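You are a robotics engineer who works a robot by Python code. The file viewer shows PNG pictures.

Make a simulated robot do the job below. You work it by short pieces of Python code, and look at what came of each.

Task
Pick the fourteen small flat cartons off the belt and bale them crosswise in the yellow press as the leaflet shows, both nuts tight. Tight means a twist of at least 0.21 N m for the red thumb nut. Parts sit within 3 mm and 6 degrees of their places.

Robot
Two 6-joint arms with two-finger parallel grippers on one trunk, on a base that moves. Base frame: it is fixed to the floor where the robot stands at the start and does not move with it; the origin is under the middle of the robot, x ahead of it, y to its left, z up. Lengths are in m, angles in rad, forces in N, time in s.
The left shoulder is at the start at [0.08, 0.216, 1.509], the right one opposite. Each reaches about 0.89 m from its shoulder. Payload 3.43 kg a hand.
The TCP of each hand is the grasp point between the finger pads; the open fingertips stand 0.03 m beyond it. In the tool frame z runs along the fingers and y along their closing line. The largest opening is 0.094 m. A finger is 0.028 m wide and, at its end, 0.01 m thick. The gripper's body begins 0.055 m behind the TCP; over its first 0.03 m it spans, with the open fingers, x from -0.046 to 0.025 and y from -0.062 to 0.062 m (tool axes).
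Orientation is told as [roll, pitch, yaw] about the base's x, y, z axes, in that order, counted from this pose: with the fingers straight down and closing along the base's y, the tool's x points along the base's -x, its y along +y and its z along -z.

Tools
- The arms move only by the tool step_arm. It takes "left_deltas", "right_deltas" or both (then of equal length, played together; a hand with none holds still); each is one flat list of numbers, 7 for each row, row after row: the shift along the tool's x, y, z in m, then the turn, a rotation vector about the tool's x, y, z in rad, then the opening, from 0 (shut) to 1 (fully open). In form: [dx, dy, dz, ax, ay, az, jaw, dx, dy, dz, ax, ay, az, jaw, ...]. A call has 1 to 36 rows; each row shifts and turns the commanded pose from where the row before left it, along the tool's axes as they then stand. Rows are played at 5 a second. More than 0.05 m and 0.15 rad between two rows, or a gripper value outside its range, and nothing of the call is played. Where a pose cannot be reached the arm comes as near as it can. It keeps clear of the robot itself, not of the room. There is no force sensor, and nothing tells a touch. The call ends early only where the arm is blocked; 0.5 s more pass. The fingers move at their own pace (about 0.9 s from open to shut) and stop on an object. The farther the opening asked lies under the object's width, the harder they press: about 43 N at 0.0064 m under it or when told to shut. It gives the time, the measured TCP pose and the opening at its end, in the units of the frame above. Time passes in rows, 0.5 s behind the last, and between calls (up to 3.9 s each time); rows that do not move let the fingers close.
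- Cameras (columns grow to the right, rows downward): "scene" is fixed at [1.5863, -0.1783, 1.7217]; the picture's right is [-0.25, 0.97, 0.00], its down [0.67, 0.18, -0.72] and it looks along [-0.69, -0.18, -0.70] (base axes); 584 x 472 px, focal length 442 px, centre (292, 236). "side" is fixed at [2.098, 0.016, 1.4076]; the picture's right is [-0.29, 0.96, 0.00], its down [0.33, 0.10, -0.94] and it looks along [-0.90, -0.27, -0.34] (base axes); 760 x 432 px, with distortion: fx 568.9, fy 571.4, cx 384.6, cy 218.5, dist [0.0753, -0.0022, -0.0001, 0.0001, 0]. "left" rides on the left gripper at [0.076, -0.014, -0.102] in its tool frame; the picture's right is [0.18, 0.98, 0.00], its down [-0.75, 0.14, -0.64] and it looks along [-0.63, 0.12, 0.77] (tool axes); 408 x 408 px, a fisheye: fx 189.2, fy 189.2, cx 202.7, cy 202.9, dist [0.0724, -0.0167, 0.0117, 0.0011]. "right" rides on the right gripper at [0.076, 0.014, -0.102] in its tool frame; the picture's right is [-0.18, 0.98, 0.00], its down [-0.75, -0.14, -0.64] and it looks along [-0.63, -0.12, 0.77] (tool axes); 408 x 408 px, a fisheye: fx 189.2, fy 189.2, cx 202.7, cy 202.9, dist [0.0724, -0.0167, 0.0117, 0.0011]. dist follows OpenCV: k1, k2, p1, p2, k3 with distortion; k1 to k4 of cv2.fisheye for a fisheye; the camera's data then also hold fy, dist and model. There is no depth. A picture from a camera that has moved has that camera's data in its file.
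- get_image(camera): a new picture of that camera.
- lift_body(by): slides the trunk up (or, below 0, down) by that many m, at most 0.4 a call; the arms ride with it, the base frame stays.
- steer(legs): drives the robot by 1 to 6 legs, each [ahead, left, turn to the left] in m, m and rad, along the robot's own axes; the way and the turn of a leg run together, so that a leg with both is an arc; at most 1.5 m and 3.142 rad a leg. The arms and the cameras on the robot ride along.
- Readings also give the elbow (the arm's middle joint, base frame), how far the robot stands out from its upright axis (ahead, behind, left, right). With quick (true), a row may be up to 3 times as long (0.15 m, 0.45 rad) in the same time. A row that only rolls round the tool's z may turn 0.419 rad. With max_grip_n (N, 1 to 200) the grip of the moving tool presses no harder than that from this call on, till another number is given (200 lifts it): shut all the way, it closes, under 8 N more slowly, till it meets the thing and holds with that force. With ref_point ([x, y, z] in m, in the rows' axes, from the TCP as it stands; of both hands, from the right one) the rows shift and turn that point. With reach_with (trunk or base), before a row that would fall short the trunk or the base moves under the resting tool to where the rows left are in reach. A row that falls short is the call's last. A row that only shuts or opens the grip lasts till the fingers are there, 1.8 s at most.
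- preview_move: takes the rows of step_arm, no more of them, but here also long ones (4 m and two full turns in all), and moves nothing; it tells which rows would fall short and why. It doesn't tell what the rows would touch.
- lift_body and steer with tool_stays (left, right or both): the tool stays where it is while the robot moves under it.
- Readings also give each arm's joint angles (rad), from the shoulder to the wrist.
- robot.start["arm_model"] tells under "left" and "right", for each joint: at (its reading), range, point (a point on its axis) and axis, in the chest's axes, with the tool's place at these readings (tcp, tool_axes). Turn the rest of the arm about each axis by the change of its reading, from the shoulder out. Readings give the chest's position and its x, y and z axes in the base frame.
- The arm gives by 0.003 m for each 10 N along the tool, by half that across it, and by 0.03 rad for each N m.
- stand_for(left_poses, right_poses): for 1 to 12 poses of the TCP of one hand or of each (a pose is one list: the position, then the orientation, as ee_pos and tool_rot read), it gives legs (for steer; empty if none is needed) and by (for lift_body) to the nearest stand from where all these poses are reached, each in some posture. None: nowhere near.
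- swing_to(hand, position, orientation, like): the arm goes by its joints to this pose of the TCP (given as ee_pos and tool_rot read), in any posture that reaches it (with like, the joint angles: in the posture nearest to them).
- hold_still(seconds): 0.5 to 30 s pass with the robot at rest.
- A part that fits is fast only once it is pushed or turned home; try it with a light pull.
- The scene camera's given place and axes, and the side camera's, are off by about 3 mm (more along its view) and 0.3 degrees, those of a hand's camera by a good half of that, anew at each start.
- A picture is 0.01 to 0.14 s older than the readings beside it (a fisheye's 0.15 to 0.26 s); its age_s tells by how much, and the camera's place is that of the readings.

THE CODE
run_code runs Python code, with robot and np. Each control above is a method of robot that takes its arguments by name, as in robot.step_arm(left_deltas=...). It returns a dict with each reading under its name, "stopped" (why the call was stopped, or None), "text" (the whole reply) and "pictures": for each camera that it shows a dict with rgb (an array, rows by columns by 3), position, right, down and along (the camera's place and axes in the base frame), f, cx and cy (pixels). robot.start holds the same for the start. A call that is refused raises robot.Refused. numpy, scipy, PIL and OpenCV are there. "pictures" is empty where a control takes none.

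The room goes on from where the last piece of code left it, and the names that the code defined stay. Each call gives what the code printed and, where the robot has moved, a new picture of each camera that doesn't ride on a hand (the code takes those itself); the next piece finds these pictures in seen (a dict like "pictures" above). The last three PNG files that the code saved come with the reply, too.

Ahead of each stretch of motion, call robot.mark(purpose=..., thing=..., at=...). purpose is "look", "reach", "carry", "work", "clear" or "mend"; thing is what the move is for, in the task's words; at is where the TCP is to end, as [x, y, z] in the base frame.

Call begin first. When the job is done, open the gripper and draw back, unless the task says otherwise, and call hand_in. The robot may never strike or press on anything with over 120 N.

Request:
begin()

```text
The code runs in /workdir/runs/start0.
time_s: 0.0
left_ee_pos: [0.5233, -0.0977, 1.1245]
left_tool_rot: [-0.001, -0.002, -0.001]
left_gripper_width: 0.0944
left_joint angles: [-0.614, 0.607, 0.0, 1.389, 0.0, -1.997, 0.614]
left_elbow: [0.2721, 0.0808, 1.2328]
right_ee_pos: [0.3093, -0.4322, 1.0004]
right_tool_rot: [0.0, -0.001, 0.001]
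right_gripper_width: 0.0942
right_joint angles: [0.756, -0.098, 0.0, 1.976, 0.0, -1.878, -0.756]
right_elbow: [0.0828, -0.2201, 1.143]
trunk travel left (down, up): [-0.84, 0.0]
robot x, y, heading: [-0.001, -0.0044, -0.001]
stands out: [0.577, 0.346, 0.313, 0.494]
chest position: [-0.0002, -0.0002, 1.509]
chest axes: [[1.0, 0.0, -0.0002], [0.0, 1.0, 0.0001], [0.0002, -0.0001, 1.0]]
at 0 s; pictures: scene, side
```

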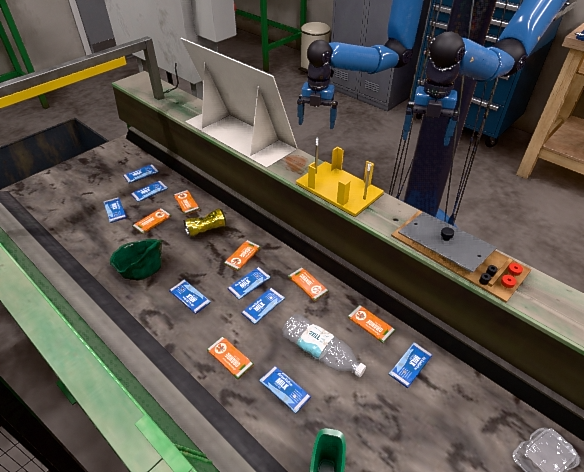

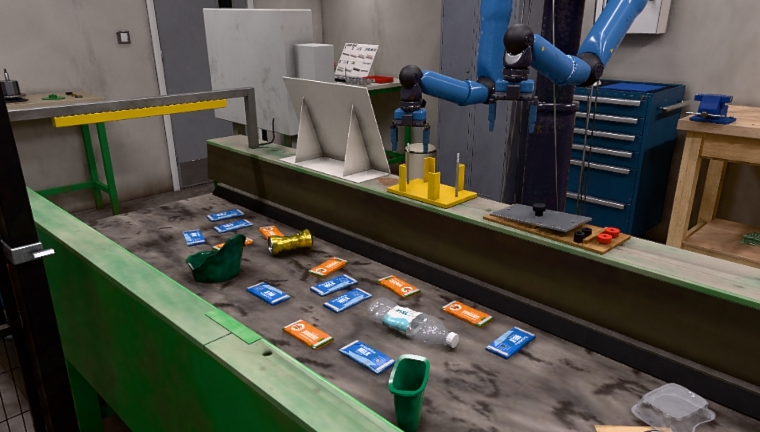

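```python
from PIL import Image
import json
print(robot.start.keys())
for k,v in robot.start.items():
    if k not in('pictures','text'): print(k,v)
P={}
for c in ['scene','side','left','right']:
    r=robot.get_image(camera=c)
    p=r['pictures'][c]; P[c]=p
    print(c,{k:v for k,v in p.items() if k!='rgb'})
def save(p,name,s=2,box=None):
    im=Image.fromarray(p['rgb'] if isinstance(p,dict) else p)
    if box: im=im.crop(box)
    im=im.resize((int(im.width*s),int(im.height*s)),Image.LANCZOS); im.save(name)
save(P['left'],'l.png',2.5); save(P['right'],'r.png',2.5); save(P['scene'],'s.png',2.5)
```

```text
dict_keys(['stopped', 'text', 'time_s', 'left_ee_pos', 'left_tool_rot', 'left_gripper_width', 'left_joint angles', 'left_elbow', 'right_ee_pos', 'right_tool_rot', 'right_gripper_width', 'right_joint angles', 'right_elbow', 'trunk travel left (down, up)', 'robot x, y, heading', 'stands out', 'chest position', 'chest axes', 'pictures', 'arm_model'])
stopped None
time_s 0.0
left_ee_pos [0.5233, -0.0977, 1.1245]
left_tool_rot [-0.001, -0.002, -0.001]
left_gripper_width 0.0944
left_joint angles [-0.614, 0.607, 0.0, 1.389, 0.0, -1.997, 0.614]
left_elbow [0.2721, 0.0808, 1.2328]
right_ee_pos [0.3093, -0.4322, 1.0004]
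right_tool_rot [0.0, -0.001, 0.001]
right_gripper_width 0.0942
right_joint angles [0.756, -0.098, 0.0, 1.976, 0.0, -1.878, -0.756]
right_elbow [0.0828, -0.2201, 1.143]
trunk travel left (down, up) [-0.84, 0.0]
robot x, y, heading [-0.001, -0.0044, -0.001]
stands out [0.577, 0.346, 0.313, 0.494]
chest position [-0.0002, -0.0002, 1.509]
chest axes [[1.0, 0.0, -0.0002], [0.0, 1.0, 0.0001], [0.0002, -0.0001, 1.0]]
arm_model {'left': {'at': [-0.61366, 0.60685, 0.0, 1.38911, 0.0, -1.99578, 0.61366], 'range': [[-1.8675, 1.8675], [-1.15192, 2.16421], [0.0, 0.0], [0.03491, 2.56563], [-2.86234, 2.86234], [-2.00713, 2.00713], [-3.00197, 3.00197]], 'point': [[0.0797, 0.2158, 0.1021], [0.0797, 0.2158, 0.0002], [0.1304, 0.1801, -0.0891], [0.2736, 0.0792, -0.2764], [0.3617, 0.0171, -0.2682], [0.5226, -0.0961, -0.1791], [0.5226, -0.0962, -0.2491]], 'axis': [[-0.0002, 0.0001, 1.0], [-0.5759, -0.8175, 0.0], [0.0, 0.0, 0.0], [-0.5759, -0.8175, 0.0], [-0.7447, 0.5246, -0.4126], [-0.5759, -0.8175, -0.0001], [-0.0003, 0.0001, 1.0]], 'slides': [False, False, False, False, False, False, False], 'tcp': [0.5226, -0.0962, -0.3841], 'tool_axes': [[-1.0, 0.0, -0.0003], [0.0, 1.0, -0.0001], [0.0003, -0.0001, -1.0]]}, 'right': {'at': [0.75625, -0.09791, 0.0, 1.97554, 0.0, -1.87763, -0.75625], 'range': [[-1.8675, 1.8675], [-1.15192, 2.16421], [0.0, 0.0], [0.03491, 2.56563], [-2.86234, 2.86234], [-2.00713, 2.00713], [-3.00197, 3.00197]], 'point': [[0.0797, -0.2155, 0.1021], [0.0797, -0.2155, 0.0002], [0.072, -0.2082, -0.108], [0.0808, -0.2165, -0.3641], [0.1594, -0.2906, -0.3686], [0.3091, -0.4318, -0.3034], [0.3091, -0.4318, -0.3734]], 'axis': [[0.0002, -0.0001, -1.0], [-0.6861, -0.7275, -0.0001], [0.0, 0.0, 0.0], [-0.6861, -0.7275, -0.0001], [0.6934, -0.6541, 0.3022], [-0.6862, -0.7275, 0.0], [0.0002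, -0.0002, -1.0]], 'slides': [False, False, False, False, False, False, False], 'tcp': [0.3092, -0.4319, -0.5084], 'tool_axes': [[-1.0, -0.0001, -0.0002], [-0.0001, 1.0, -0.0002], [0.0002, -0.0002, -1.0]]}}
scene {'position': array([ 1.5863, -0.1783,  1.7217]), 'right': array([-0.2541,  0.9672,  0.    ]), 'down': array([ 0.6739,  0.177 , -0.7173]), 'along': array([-0.6937, -0.1823, -0.6968]), 'f': 442.4, 'cx': 292.0, 'cy': 236.0, 'age_s': 0.098}
side {'position': array([2.098 , 0.016 , 1.4076]), 'right': array([-0.2879,  0.9577,  0.    ]), 'down': array([ 0.3287,  0.0988, -0.9393]), 'along': array([-0.8995, -0.2704, -0.3432]), 'f': 568.9, 'cx': 384.6, 'cy': 218.5, 'fy': 571.4, 'dist': array([ 0.0753, -0.0022, -0.0001,  0.0001,  0.    ]), 'model': 'radial', 'age_s': 0.126}
left {'position': array([ 0.4486, -0.1122,  1.2255]), 'right': array([-1.851e-01,  9.827e-01, -6.000e-04]), 'down': array([0.7539, 0.1424, 0.6414]), 'along': array([ 0.6304,  0.1183, -0.7672]), 'f': 189.2, 'cx': 202.7, 'cy': 202.9, 'fy': 189.2, 'dist': array([ 0.0724, -0.0167,  0.0117,  0.0011]), 'model': 'fisheye', 'age_s': 0.213}
right {'position': array([ 0.2313, -0.4195,  1.1013]), 'right': array([ 1.852e-01,  9.827e-01, -7.000e-04]), 'down': array([ 0.7535, -0.1415,  0.642 ]), 'along': array([ 0.6308, -0.1195, -0.7667]), 'f': 189.2, 'cx': 202.7, 'cy': 202.9, 'fy': 189.2, 'dist': array([ 0.0724, -0.0167,  0.0117,  0.0011]), 'model': 'fisheye', 'age_s': 0.214}
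at 0 s; pictures: l.png, r.png, s.png
```

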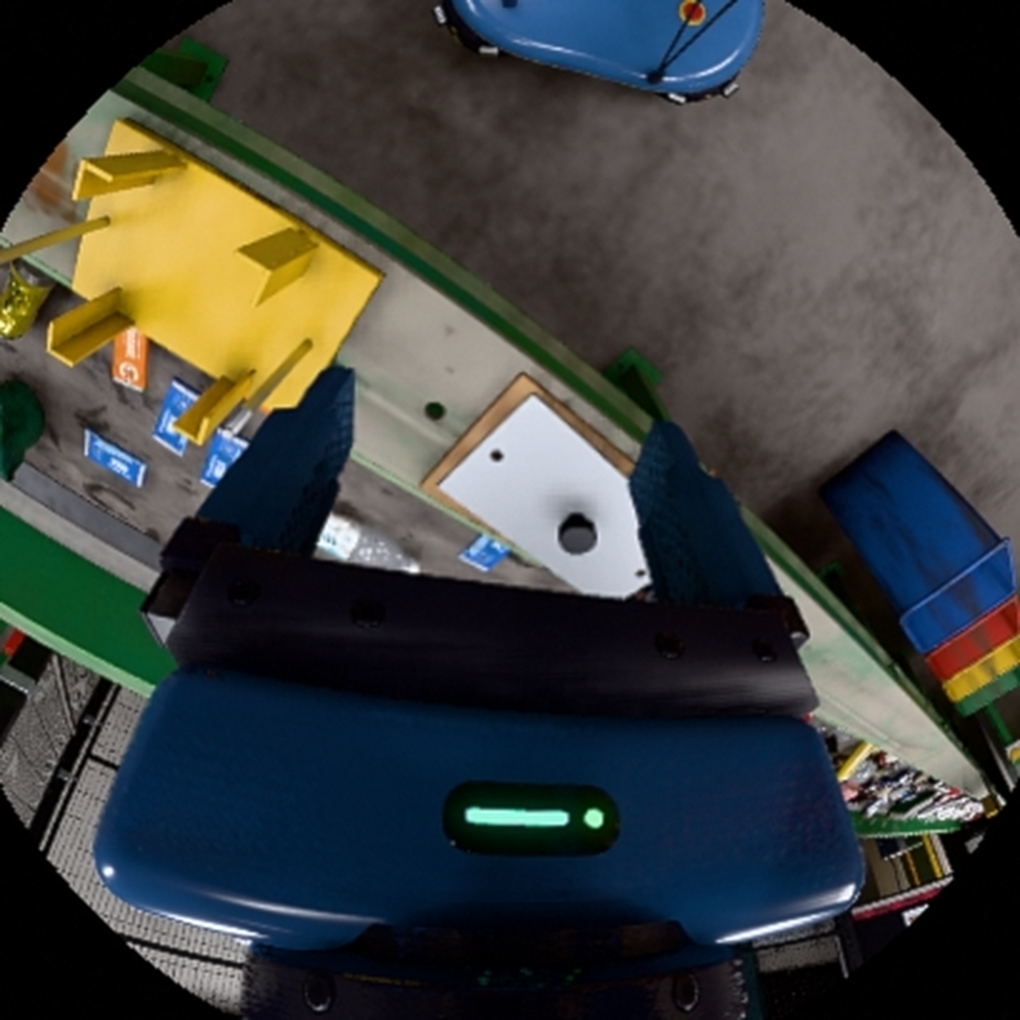

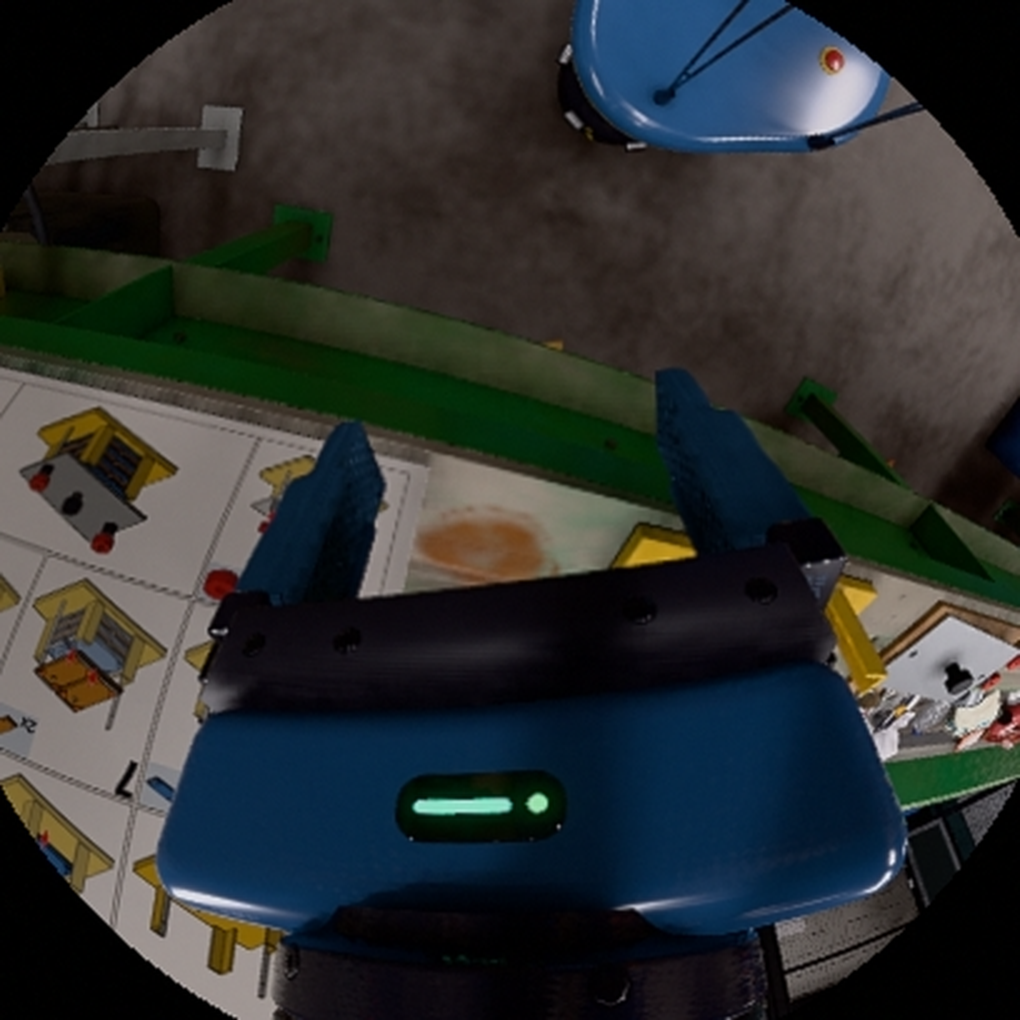

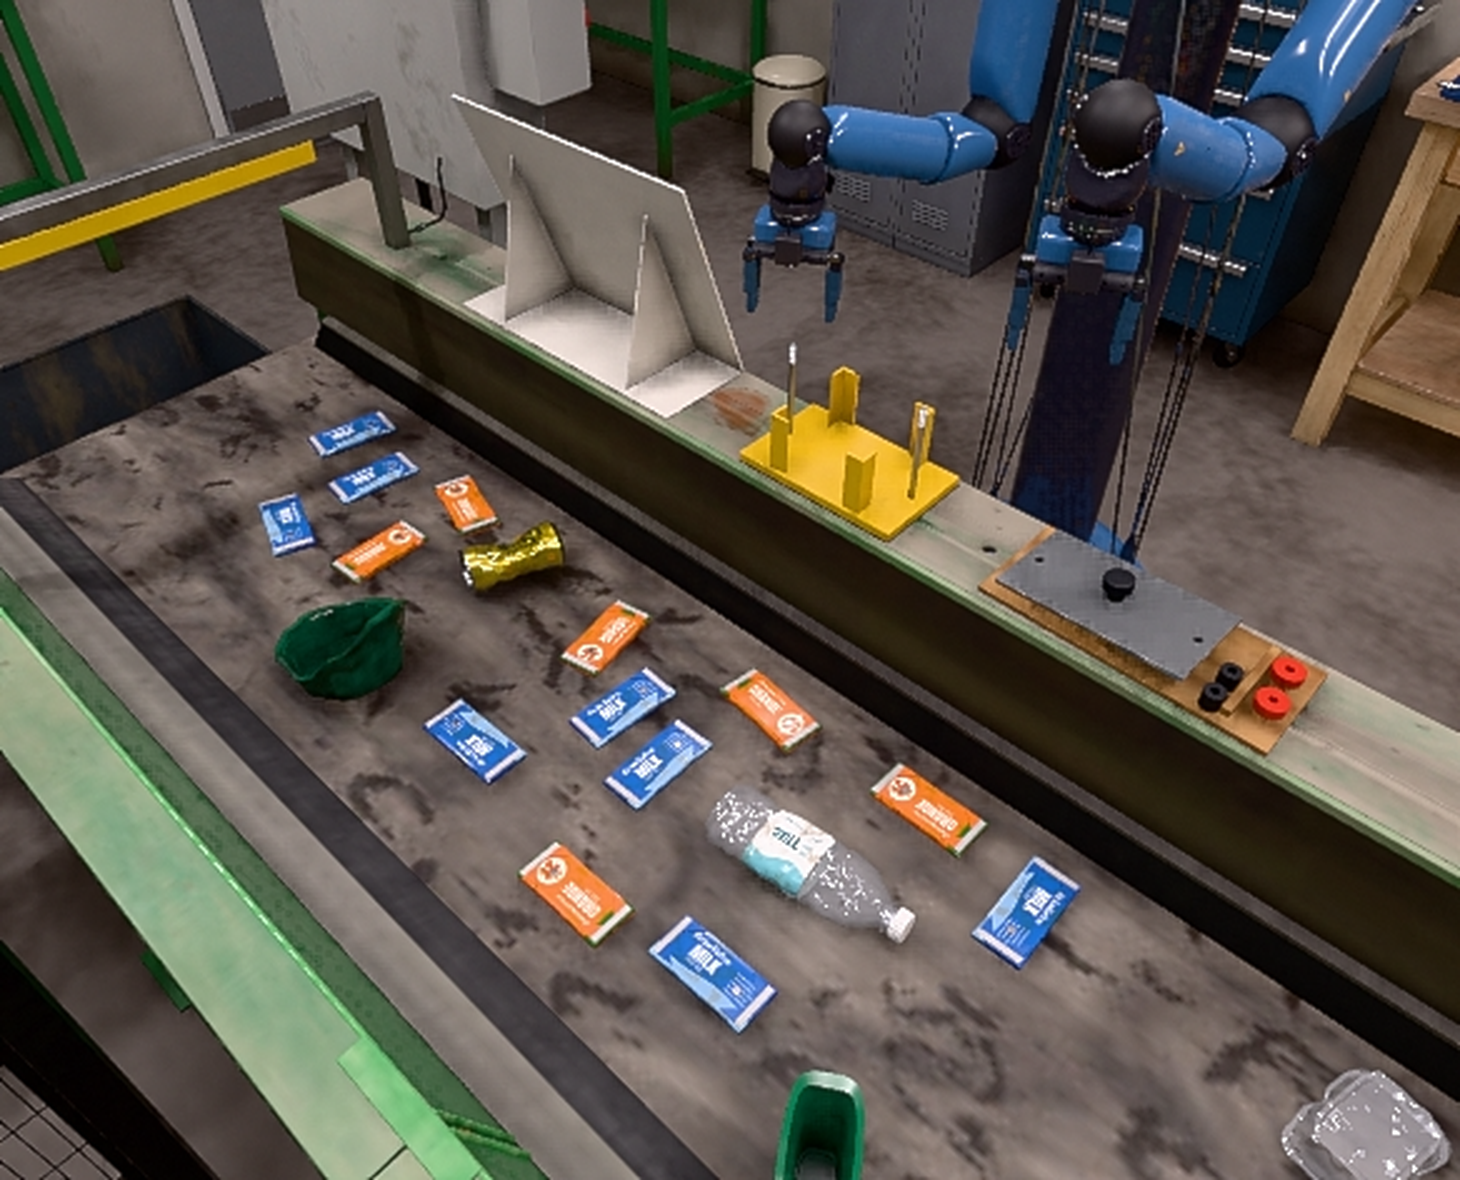

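```python
import cv2
from scipy.spatial.transform import Rotation as Rot
def camR(p):
    R=np.array([p['right'],p['down'],p['along']],float).T
    u,s,vt=np.linalg.svd(R); return u@vt
def Kof(p): return np.array([[p['f'],0,p['cx']],[0,p.get('fy',p['f']),p['cy']],[0,0,1.]])
def proj(p,X):
    X=np.atleast_2d(np.array(X,float)); Xc=(X-np.array(p['position']))@camR(p)
    m=p.get('model')
    if m=='fisheye':
        r=np.hypot(Xc[:,0],Xc[:,1])+1e-12; th=np.arctan2(r,Xc[:,2]); k=p['dist']
        d=th*(1+k[0]*th**2+k[1]*th**4+k[2]*th**6+k[3]*th**8)
        x=Xc[:,0]/r*d; y=Xc[:,1]/r*d
    else:
        x=Xc[:,0]/Xc[:,2]; y=Xc[:,1]/Xc[:,2]
        if m=='radial':
            k=p['dist']; r2=x*x+y*y; g=1+k[0]*r2+k[1]*r2**2+k[4]*r2**3
            x,y=x*g+2*k[2]*x*y+k[3]*(r2+2*x*x), y*g+k[2]*(r2+2*y*y)+2*k[3]*x*y
    return np.c_[p['f']*x+p['cx'],p.get('fy',p['f'])*y+p['cy']]
def ray(p,uv):
    uv=np.atleast_2d(np.array(uv,float)); m=p.get('model')
    x=(uv[:,0]-p['cx'])/p['f']; y=(uv[:,1]-p['cy'])/p.get('fy',p['f'])
    if m=='fisheye':
        d=np.hypot(x,y)+1e-12; th=d.copy(); k=p['dist']
        for _ in range(20):
            f=th*(1+k[0]*th**2+k[1]*th**4+k[2]*th**6+k[3]*th**8)-d
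            th-=f/(1+3*k[0]*th**2+5*k[1]*th**4+7*k[2]*th**6+9*k[3]*th**8)
        v=np.c_[x/d*np.sin(th),y/d*np.sin(th),np.cos(th)]
    else:
        if m=='radial':
            q=cv2.undistortPoints(uv.reshape(-1,1,2),Kof(p),np.array(p['dist'])).reshape(-1,2); x,y=q[:,0],q[:,1]
        v=np.c_[x,y,np.ones_like(x)]; v/=np.linalg.norm(v,axis=1)[:,None]
    return v@camR(p).T
def onz(p,uv,z):
    d=ray(p,uv); o=np.array(p['position']); t=(z-o[2])/d[:,2]; return o+d*t[:,None]
def tri(obs):
    A=np.zeros((3,3)); b=np.zeros(3)
    for p,uv in obs:
        d=ray(p,uv)[0]; M=np.eye(3)-np.outer(d,d); A+=M; b+=M@np.array(p['position'])
    X=np.linalg.solve(A,b)
    return X,[float(np.round(np.linalg.norm(proj(p,X)[0]-uv),2)) for p,uv in obs]
from PIL import ImageDraw
def zoom(p,box,s,name,grid=10,pts=None):
    # pixel centre convention: pixel index (i) is at coordinate i
    x0,y0,x1,y1=box
    im=Image.fromarray(p['rgb']).crop(box).resize((int((x1-x0)*s),int((y1-y0)*s)),Image.BICUBIC)
    d=ImageDraw.Draw(im)
    if grid:
        for x in range((x0//grid+1)*grid,x1,grid):
            X=(x-x0+.5)*s; d.line([X,0,X,8],fill=(255,255,0)); d.text((X+2,8),str(x),fill=(255,255,0))
        for y in range((y0//grid+1)*grid,y1,grid):
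            Y=(y-y0+.5)*s; d.line([0,Y,8,Y],fill=(255,255,0)); d.text((10,Y-5),str(y),fill=(255,255,0))
    if pts is not None:
        for u,v in pts:
            X=(u-x0+.5)*s; Y=(v-y0+.5)*s; d.line([X-5,Y,X+5,Y],fill=(255,0,255)); d.line([X,Y-5,X,Y+5],fill=(255,0,255))
    im.save(name)
np.set_printoptions(precision=4,suppress=True,linewidth=160)
zoom(P['scene'],(170,30,400,230),6,'a.png')
zoom(P['side'],(270,60,490,220),6,'b.png')
zoom(P['side'],(470,180,650,270),8,'c.png')
```

```text
at 0 s; pictures: a.png, b.png, c.png
```

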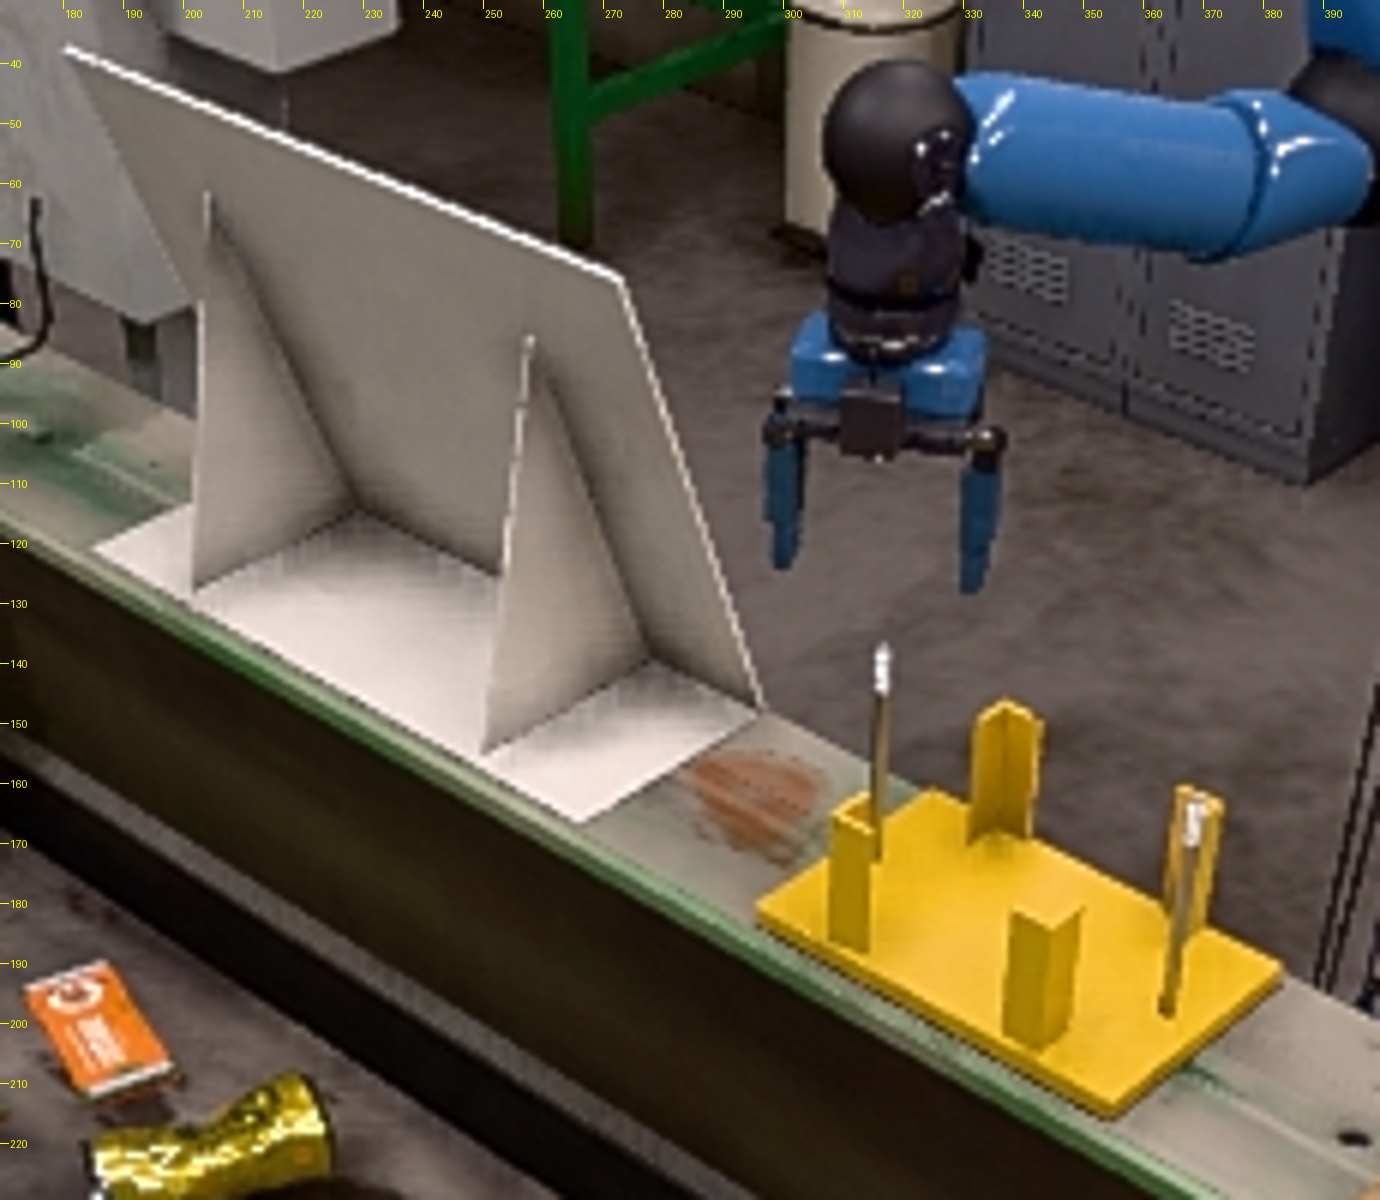

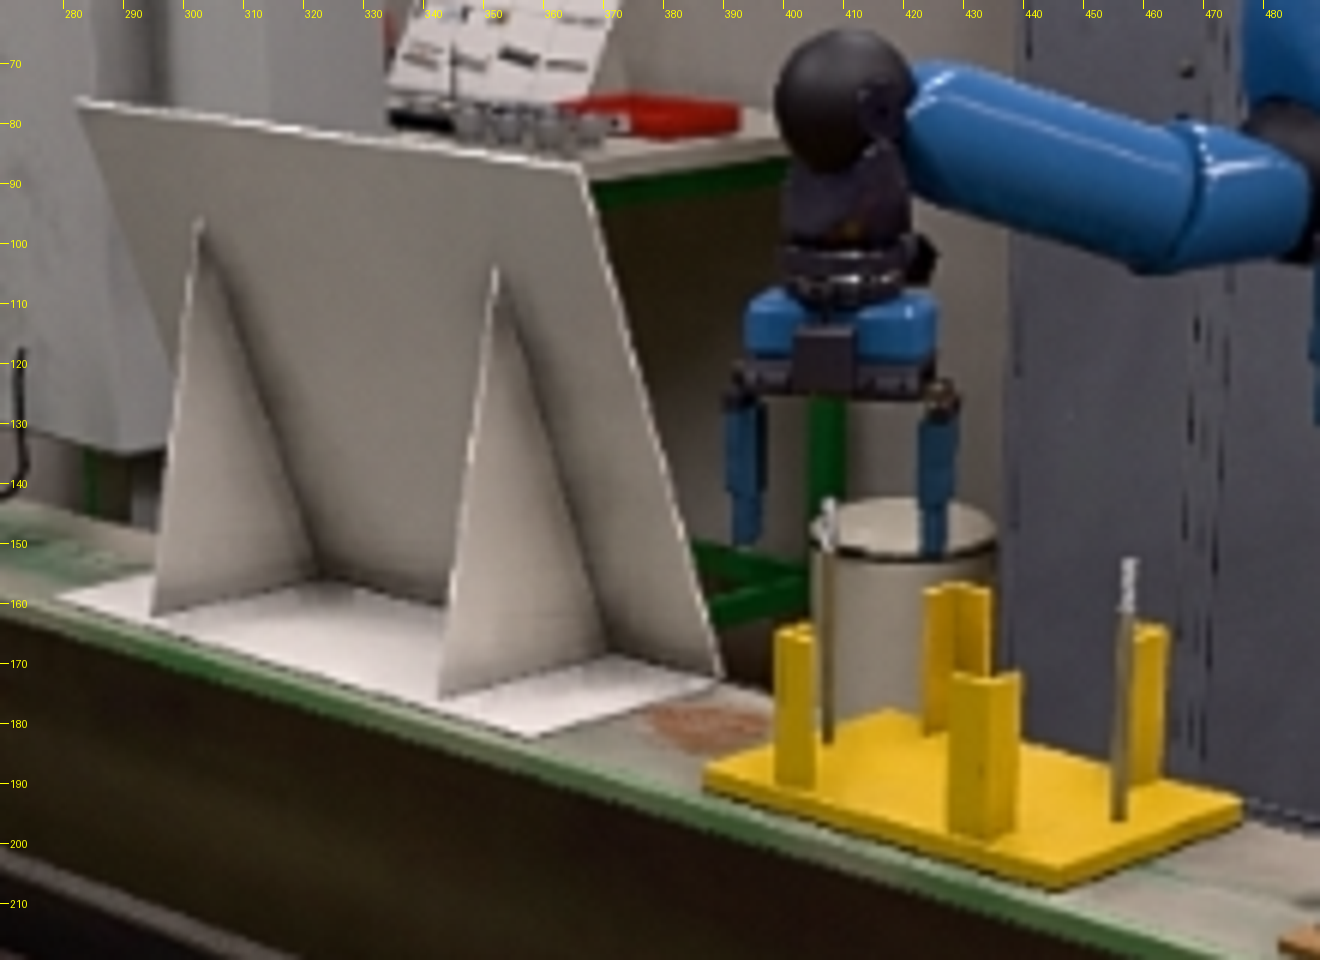

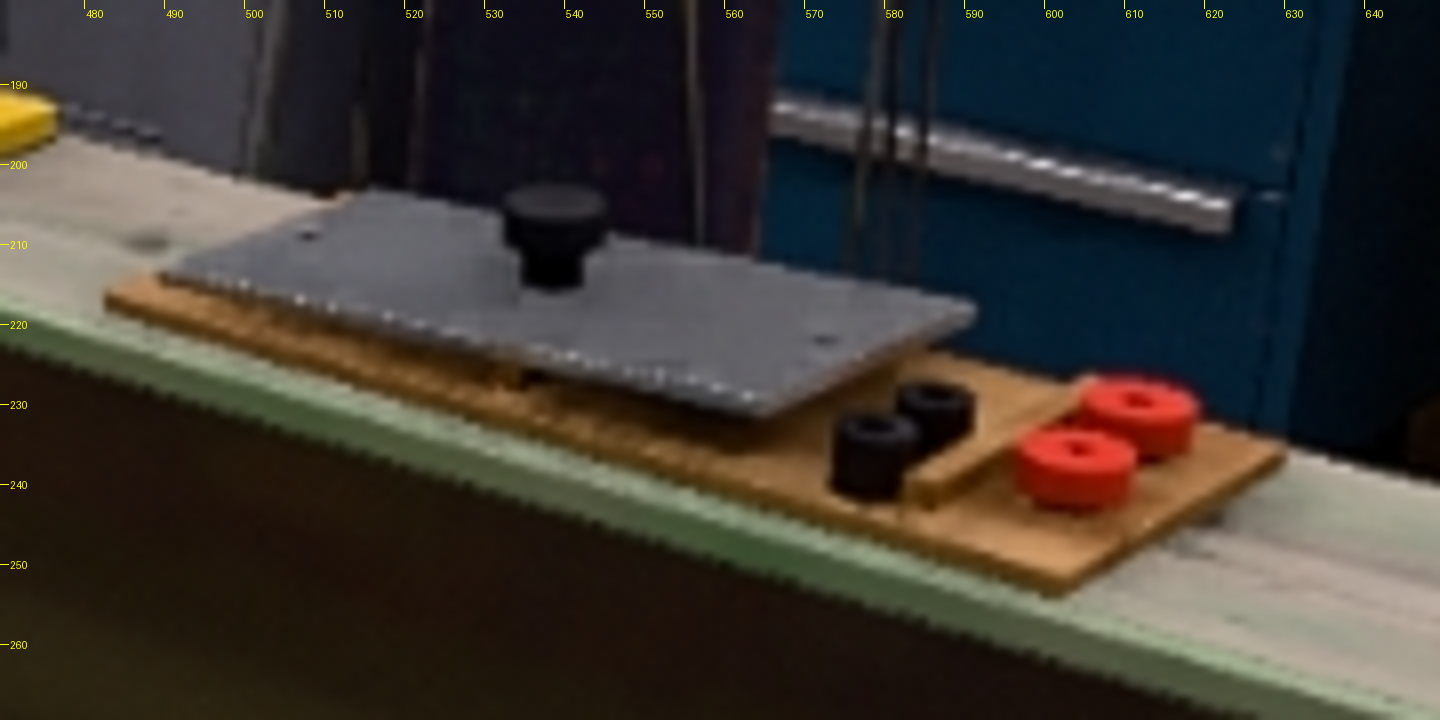

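```python
def z2(box,s): return lambda X,Y:(box[0]+X/s-.5,box[1]+Y/s-.5)
A=z2((170,30),6); B=z2((270,60),6); C=z2((470,180),8)
S,D,L0,R0=P['scene'],P['side'],P['left'],P['right']
l=z2((0,0),2.5)
pts={'leafTL':[(S,A(65,47)),(D,B(78,100))],'leafTR':[(S,A(622,278)),(D,B(582,167))],'leafBR':[(S,A(763,708)),(D,B(722,680))],
'standback':[(S,A(583,823)),(D,B(530,737))],'standback2':[(S,A(92,549)),(D,B(57,597))],
'pc1':[(S,A(756,905)),(D,B(704,768))],'pc2':[(S,A(1113,1103)),(D,B(1058,870))],'pc3':[(S,A(1283,965)),(D,B(1243,800)),(L0,l(386,275))],'pc4':[(S,A(933,789)),(D,B(888,710)),(L0,l(118,120))],
'rod1top':[(S,A(883,647)),(D,B(829,498))],'rod1bot':[(S,A(877,860)),(D,B(827,742)),(L0,l(108,221))],
'rod2top':[(S,A(1196,800)),(D,B(1130,560))],'rod2bot':[(S,A(1167,1016)),(D,B(1119,820)),(L0,l(309,343))],
'knob':[(S,l(1118,578)),(D,C(556,200)),(L0,l(577,535))],
'hole1':[(S,l(1039,560)),(D,C(309,235)),(L0,l(497,456))],'hole2':[(S,l(1198,639)),(D,C(826,340)),(L0,l(641,573))],
'nut1':[(S,l(1272,699)),(D,C(1078,449))],'nut2':[(S,l(1290,669)),(D,C(1138,400))],
'sp1':[(S,l(1214,691)),(D,C(876,428))],'sp2':[(S,l(1231,670)),(D,C(936,397))],
}
T={}
for k,o in pts.items():
    T[k],e=tri(o); print(k,T[k],e)
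# belt height by cartons
for o in [[(S,l(713,973)),(D,(366.5,355.5))],[(S,l(576,893)),(D,(307.5,333))],[(S,l(1026,911)),(D,(510,341.5))],[(S,l(352,433)),(D,(225,214.5))],[(S,l(474,740)),(D,(268,292.5)),(L0,l(114,457))]]:
    print(tri(o))
```

```text
leafTL [ 0.2585 -0.9021  1.188 ] [0.92, 0.85]
leafTR [ 0.4596 -0.5303  1.1899] [0.84, 0.78]
leafBR [ 0.3629 -0.4857  0.9068] [0.58, 0.59]
standback [ 0.4902 -0.5517  0.9048] [0.81, 0.82]
standback2 [ 0.2922 -0.9215  0.9035] [0.42, 0.42]
pc1 [ 0.5484 -0.4415  0.9148] [0.45, 0.46]
pc2 [ 0.6518 -0.2448  0.9144] [0.35, 0.36]
pc3 [ 0.5266 -0.1794  0.9139] [0.33, 0.59, 0.88]
pc4 [ 0.4269 -0.3764  0.9152] [0.5, 0.87, 0.76]
rod1top [ 0.5012 -0.3919  1.0425] [0.49, 0.47]
rod1bot [ 0.496  -0.3915  0.916 ] [0.63, 0.85, 0.44]
rod2top [ 0.5892 -0.2297  1.0429] [0.07, 0.07]
rod2bot [ 0.5807 -0.23    0.9155] [0.76, 0.64, 0.47]
knob [ 0.695  -0.0062  0.9484] [0.85, 1.4, 1.6]
hole1 [ 0.6521 -0.0816  0.9167] [0.55, 0.58, 0.73]
hole2 [0.7469 0.0747 0.9306] [0.39, 1.02, 1.21]
nut1 [0.8066 0.1418 0.9277] [0.57, 0.58]
nut2 [0.7641 0.1605 0.929 ] [0.24, 0.25]
sp1 [0.8128 0.0886 0.9303] [0.44, 0.45]
sp2 [0.7805 0.1056 0.9297] [0.33, 0.34]
(array([ 1.0954, -0.3259,  0.707 ]), [0.12, 0.14])
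(array([ 1.0469, -0.4857,  0.7062]), [0.2, 0.22])
(array([ 0.9507, -0.0356,  0.7079]), [0.27, 0.3])
(array([ 0.3838, -1.1039,  0.705 ]), [0.74, 0.78])
(array([ 0.8883, -0.6706,  0.7041]), [0.13, 0.04, 0.11])
at 0 s; pictures: none, as the robot has not moved
```

```python
R_DOWN=np.array([[-1,0,0],[0,1,0],[0,0,-1.]])
def rpy2R(r): return Rot.from_euler('xyz',r).as_matrix()@R_DOWN
def R2rpy(R): return Rot.from_matrix(R@R_DOWN.T).as_euler('xyz')
def Rz(a): return Rot.from_rotvec([0,0,a]).as_matrix()
def Rdown(yaw): return Rz(yaw)@R_DOWN
AM=robot.start['arm_model']
def fk(h,q):
    m=AM[h]; R=np.eye(3); t=np.zeros(3); pts=[]; axs=[]
    for i in range(7):
        a=np.array(m['axis'][i]); p=np.array(m['point'][i])
        pts.append(R@p+t); axs.append(R@a)
        if i==2: continue
        Ri=Rot.from_rotvec(a/np.linalg.norm(a)*(q[i]-m['at'][i])).as_matrix()
        t=R@(p-Ri@p)+t; R=R@Ri
    return R@np.array(m['tcp'])+t, R@np.array(m['tool_axes']).T, np.array(pts), np.array(axs)
def ik(h,p,R,q0,it=60):
    q=np.array(q0,float); rg=np.array(AM[h]['range'])
    for _ in range(it):
        pp,RR,pts,axs=fk(h,q)
        e=np.r_[p-pp,0.3*Rot.from_matrix(R@RR.T).as_rotvec()]
        if np.linalg.norm(e)<1e-4: break
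        J=np.vstack([np.cross(axs,pp-pts).T,0.3*axs.T])
        dq=J.T@np.linalg.solve(J@J.T+1e-4*np.eye(6),e)
        dq*=min(1,0.4/np.abs(dq).max()); q=np.clip(q+dq,rg[:,0],rg[:,1])
    return q,np.linalg.norm(e)
ST={'r':robot.start}
def upd(r):
    ST['r']=r; return r
def pose(h,r=None):
    r=r or ST['r']; return np.array(r[h+'_ee_pos']),rpy2R(r[h+'_tool_rot'])
def chest(r=None):
    r=r or ST['r']; return np.array(r['chest position']),np.array(r['chest axes']).T
def show(r=None):
    r=r or ST['r']
    print('t',r['time_s'],'stopped',r['stopped'],'base',r['robot x, y, heading'],'chest',r['chest position'])
    for h in('left','right'): print(' ',h,r[h+'_ee_pos'],r[h+'_tool_rot'],'w',r[h+'_gripper_width'],'q',r[h+'_joint angles'])
def dense(p0,R0,j0,wps,N=60):
    # wps: dicts p,R,j,r(blend radius),v(speed factor of the leg that ends there)
    Ps=[np.array(p0,float)];Rs=[R0];Js=[j0];rs=[0];vs=[1]
    for w in wps:
        Ps.append(np.array(w.get('p',Ps[-1]),float));Rs.append(w.get('R',Rs[-1]));Js.append(w.get('j',Js[-1]));rs.append(w.get('r',0.05));vs.append(w.get('v',1))
    n=len(Ps); Ls=[np.linalg.norm(Ps[i+1]-Ps[i]) for i in range(n-1)]
    def at(i,t):
        return Ps[i]*(1-t)+Ps[i+1]*t, Rs[i]@Rot.from_rotvec(t*Rot.from_matrix(Rs[i].T@Rs[i+1]).as_rotvec()).as_matrix(), Js[i]*(1-t)+Js[i+1]*t
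    def mix(a,b,t): return a[0]*(1-t)+b[0]*t, a[1]@Rot.from_rotvec(t*Rot.from_matrix(a[1].T@b[1]).as_rotvec()).as_matrix(), a[2]*(1-t)+b[2]*t
    out=[]
    for i in range(n-1):
        ta=0 if i==0 else min(0.5,rs[i]/max(Ls[i],1e-6)); tb=1 if i==n-2 else 1-min(0.5,rs[i+1]/max(Ls[i],1e-6))
        for t in np.linspace(ta,tb,N): out.append(at(i,t)+(vs[i+1],))
        if i<n-2 and rs[i+1]>0:
            a=at(i,tb); b=at(i,1); c=at(i+1,min(0.5,rs[i+1]/max(Ls[i+1],1e-6)))
            for t in np.linspace(0,1,N//2)[1:-1]: out.append(mix(mix(a,b,t),mix(b,c,t),t)+(vs[i+1]*(1-t)+vs[i+2]*t,))
    return out
def sample(out,dp=0.047,da=0.14,ease=1.0,n=None):
    c=[0]
    for a,b in zip(out[:-1],out[1:]):
        c.append(c[-1]+1e-9+max(np.linalg.norm(b[0]-a[0])/(dp*b[3]),np.linalg.norm(Rot.from_matrix(a[1].T@b[1]).as_rotvec())/da))
    c=np.array(c); m=max(1,int(np.ceil(c[-1]+ease-1e-6)))
    if n: m=max(m,n)
    w=np.ones(m)
    if m>=3 and ease>0: w[0]=w[-1]=0.5
    s=np.cumsum(w)/w.sum()*c[-1]; res=[]
    for x in s:
        i=min(max(np.searchsorted(c,x)-1,0),len(c)-2); t=np.clip((x-c[i])/(c[i+1]-c[i]),0,1); a,b=out[i],out[i+1]
        res.append((a[0]*(1-t)+b[0]*t,a[1]@Rot.from_rotvec(t*Rot.from_matrix(a[1].T@b[1]).as_rotvec()).as_matrix(),a[2]*(1-t)+b[2]*t))
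    return res
def torows(p0,R0,tr):
    rows=[];p,R=p0,R0
    for P_,R_,j in tr:
        rows.append(list(R.T@(P_-p))+list(Rot.from_matrix(R.T@R_).as_rotvec())+[float(np.clip(j,0,1))]); p,R=P_,R_
    return rows
def flat(rows): return [float(x) for r in rows for x in r]
JAW={'left':1.0,'right':1.0}
def plan(h,wps,start=None,**k):
    p0,R0=start or pose(h); return sample(dense(p0,R0,JAW[h],wps),**k)
def qs_of(h,tr,ch=None,q0=None):
    cp,cR=ch or chest(); q=q0 if q0 is not None else ST['r'][h+'_joint angles']; Q=[];E=[]
    for p,R,j in tr:
        q,e=ik(h,cR.T@(p-cp),cR.T@R,q); Q.append(q);E.append(e)
    return np.array(Q),np.array(E)
CAMT={'left':np.array([0.076,-0.014,-0.102]),'right':np.array([0.076,0.014,-0.102])}
LC=(T['leafTL']+T['leafBR'])/2
lu=T['leafTR']-T['leafTL']; lu/=np.linalg.norm(lu); lv=T['leafTR']-T['leafBR']; lv-=lu*(lu@lv); lv/=np.linalg.norm(lv); ln=np.cross(lv,lu)
print(LC,lu,lv,ln)
# look pose
cam=LC+ln*0.25+lu*0.03+lv*0.02
zt=LC-cam; zt/=np.linalg.norm(zt); yt=lu-zt*(lu@zt); yt/=np.linalg.norm(yt); xt=np.cross(yt,zt)
Rl=np.c_[xt,yt,zt]@Rot.from_rotvec([0,0.17,0]).as_matrix()
pl=cam-Rl@CAMT['right']; print(cam,pl,R2rpy(Rl))
tr=plan('right',[dict(p=pl,R=Rl)]); Q,E=qs_of('right',tr); print(Q,E)
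print([round(float((p+0.03*R[:,2]-LC)@ln),3) for p,R,j in tr])
print(robot.preview_move(right_deltas=flat(torows(*pose('right'),tr)))['text'])
```

```text
[ 0.3107 -0.6939  1.0474] [0.4756 0.8797 0.0045] [ 0.3072 -0.1708  0.9362] [-0.8243  0.4438  0.3515]
[ 0.125  -0.5599  1.1541] [ 0.2219 -0.6434  1.159 ] [-0.0806 -0.9626 -0.5372]
[[ 0.8149 -0.1081  0.      2.0158  0.0286 -1.8521 -0.7737]
 [ 0.9342 -0.1212  0.      2.0828  0.0969 -1.8024 -0.8049]
 [ 1.0532 -0.1234  0.      2.13    0.18   -1.7531 -0.8305]
 [ 1.1679 -0.1157  0.      2.1586  0.2742 -1.704  -0.8481]
 [ 1.2746 -0.0998  0.      2.1704  0.3748 -1.6533 -0.8561]
 [ 1.3702 -0.0775  0.      2.1671  0.4773 -1.5985 -0.8544]
 [ 1.4527 -0.0505  0.      2.1509  0.5776 -1.5368 -0.8442]
 [ 1.5213 -0.0204  0.      2.124   0.6731 -1.4662 -0.8277]
 [ 1.5504 -0.0045  0.      2.1071  0.7185 -1.4272 -0.8178]] [0. 0. 0. 0. 0. 0. 0. 0. 0.]
[0.091, 0.092, 0.093, 0.094, 0.096, 0.099, 0.101, 0.104, 0.106]
every row is in reach
at 0 s; pictures: scene, side
```

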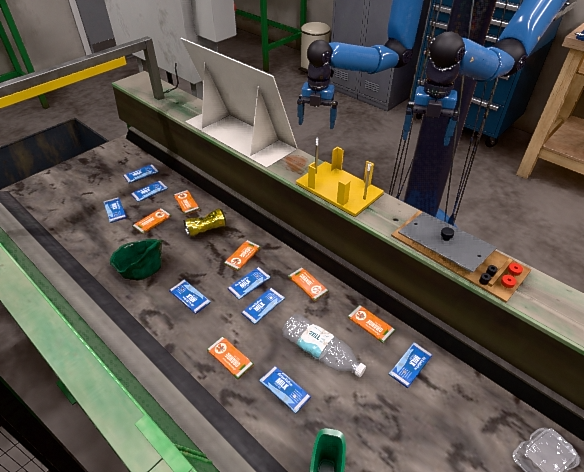

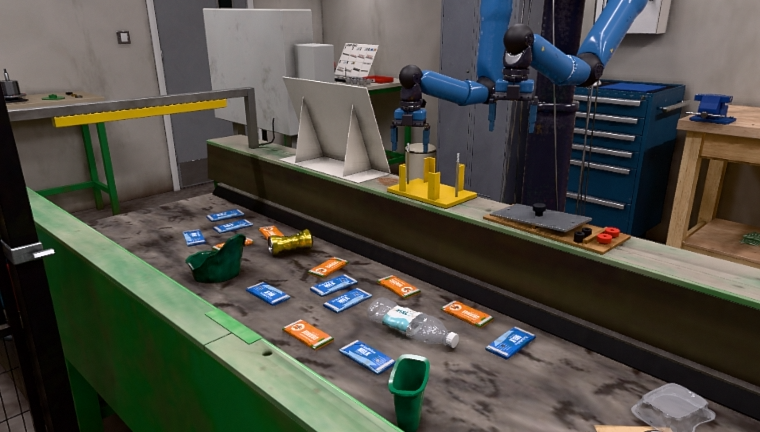

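```python
CAMR={}
for h,p in(('left',L0),('right',R0)):
    pp,RR=pose(h,robot.start); CAMR[h]=RR.T@camR(p); print(h,RR.T@(p['position']-pp),CAMR[h].T)
def vcam(h,p,R):
    c=dict(P[h]); M=R@CAMR[h]; c.update(position=p+R@CAMT[h],right=M[:,0],down=M[:,1],along=M[:,2]); return c
g=np.array([LC+a*lu+b*lv for a in np.linspace(-.21,.21,13) for b in np.linspace(-.15,.15,9)])
cam=LC+ln*0.28+lu*0.02+lv*0.03
zt=LC-cam; zt/=np.linalg.norm(zt); yt=lu-zt*(lu@zt); yt/=np.linalg.norm(yt); xt=np.cross(yt,zt)
Rl=np.c_[xt,yt,zt]@Rot.from_rotvec([0,0.1,0]).as_matrix()
pl=cam-Rl@CAMT['right']; print(cam,pl,R2rpy(Rl))
zoom(vcam('right',pl,Rl),(0,0,408,408),2.5,'a.png',grid=0,pts=proj(vcam('right',pl,Rl),g))
tr=plan('right',[dict(p=pl,R=Rl)]); Q,E=qs_of('right',tr); print(Q[-1],E)
```

```text
left [ 0.0745 -0.0147 -0.1011] [[ 0.1861  0.9825 -0.0008]
 [-0.755   0.1425 -0.64  ]
 [-0.6287  0.1197  0.7683]]
right [ 0.0779  0.0128 -0.101 ] [[-0.1862  0.9825  0.0009]
 [-0.754  -0.1423 -0.6413]
 [-0.6299 -0.1201  0.7673]]
[ 0.0986 -0.5571  1.1739] [ 0.1989 -0.636   1.1839] [-0.051  -1.0051 -0.5159]
[ 1.6501  0.0158  0.      2.146   0.8375 -1.5347 -0.8512] [0. 0. 0. 0. 0. 0. 0. 0. 0. 0.]
at 0 s; pictures: a.png
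```

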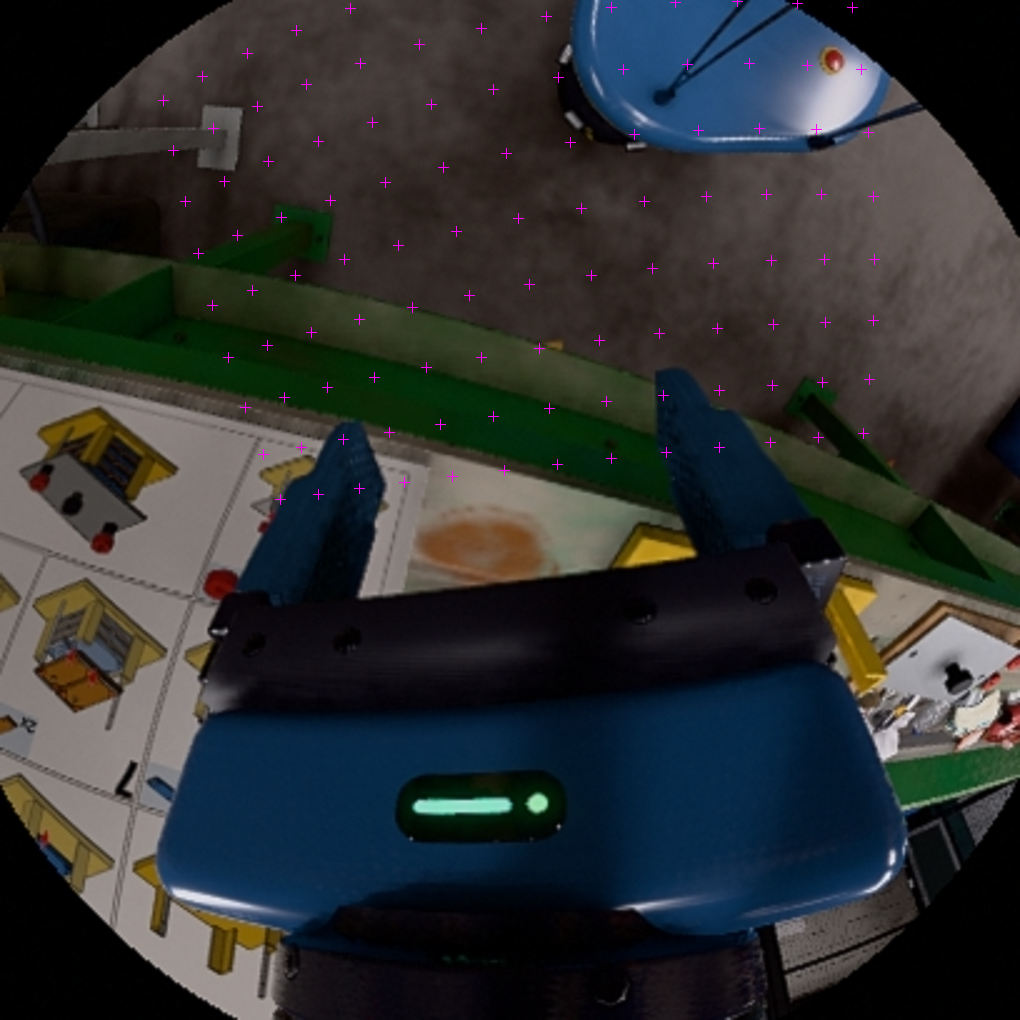

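```python
cam=LC+ln*0.27+lu*0.01+lv*0.04
zt=LC+lv*0.012-cam; zt/=np.linalg.norm(zt); yt=lu-zt*(lu@zt); yt/=np.linalg.norm(yt); xt=np.cross(yt,zt)
Rl=np.c_[xt,yt,zt]@Rot.from_rotvec([0,0.06,0]).as_matrix()
pl=cam-Rl@CAMT['right']
tr=plan('right',[dict(p=pl,R=Rl)]); Q,E=qs_of('right',tr); print(Q[-1],E.max())
robot.mark(purpose='look',thing='leaflet',at=[float(x) for x in pl])
r=upd(robot.step_arm(right_deltas=flat(torows(*pose('right'),tr)))); show(); print(pl,R2rpy(Rl)); print(r['text'])
def pic(c):
    r=robot.get_image(camera=c); p=r['pictures'][c]; p['read']={k:v for k,v in r.items() if k not in('pictures','text')}; return p
def ortho(p,O,ex,ey,w,h,res):
    # O centre; ex right, ey up
    W,H=int(w/res),int(h/res)
    a,b=np.meshgrid((np.arange(W)+.5)*res-w/2,h/2-(np.arange(H)+.5)*res)
    X=np.array(O)+a.reshape(-1,1)*ex+b.reshape(-1,1)*ey
    uv=proj(p,X).astype(np.float32).reshape(H,W,2)
    return cv2.remap(np.ascontiguousarray(p['rgb']),uv[...,0],uv[...,1],cv2.INTER_CUBIC)
LF=pic('right'); print(LF['read'].keys())
save(LF,'a.png',2.5); Image.fromarray(ortho(LF,LC,-lu,lv,0.46,0.33,0.0003)).save('b.png')
```

```text
[ 1.6442  0.06    0.      2.1063  0.889  -1.5309 -0.8493] 1.9720029726479393e-05
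t 2.5 stopped None base [-0.001, -0.0044, -0.001] chest [-0.0003, -0.0002, 1.509]
  left [0.5235, -0.0979, 1.1242] [-0.001, -0.002, -0.001] w 0.0944 q [-0.614, 0.607, 0.0, 1.388, 0.0, -1.995, 0.614]
  right [0.2068, -0.6474, 1.1945] [-0.023, -1.046, -0.509] w 0.0942 q [1.644, 0.063, 0.0, 2.107, 0.887, -1.536, -0.846]
[ 0.2073 -0.6477  1.1949] [-0.0239 -1.0483 -0.5078]
time_s: 2.5
left_ee_pos: [0.5235, -0.0979, 1.1242]
left_tool_rot: [-0.001, -0.002, -0.001]
left_gripper_width: 0.0944
left_joint angles: [-0.614, 0.607, 0.0, 1.388, 0.0, -1.995, 0.614]
left_elbow: [0.2721, 0.0808, 1.2328]
right_ee_pos: [0.2068, -0.6474, 1.1945]
right_tool_rot: [-0.023, -1.046, -0.509]
right_gripper_width: 0.0942
right_joint angles: [1.644, 0.063, 0.0, 2.107, 0.887, -1.536, -0.846]
right_elbow: [0.0785, -0.2757, 1.147]
right joints allow a turn about the tool's z of: [3.84, -2.094]
trunk travel left (down, up): [-0.84, 0.0]
robot x, y, heading: [-0.001, -0.0044, -0.001]
stands out: [0.577, 0.346, 0.313, 0.714]
chest position: [-0.0003, -0.0002, 1.509]
chest axes: [[1.0, 0.0, -0.0001], [0.0, 1.0, 0.0002], [0.0001, -0.0002, 1.0]]
dict_keys(['stopped', 'taken'])
at 2 s; pictures: scene, side, a.png, b.png
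```

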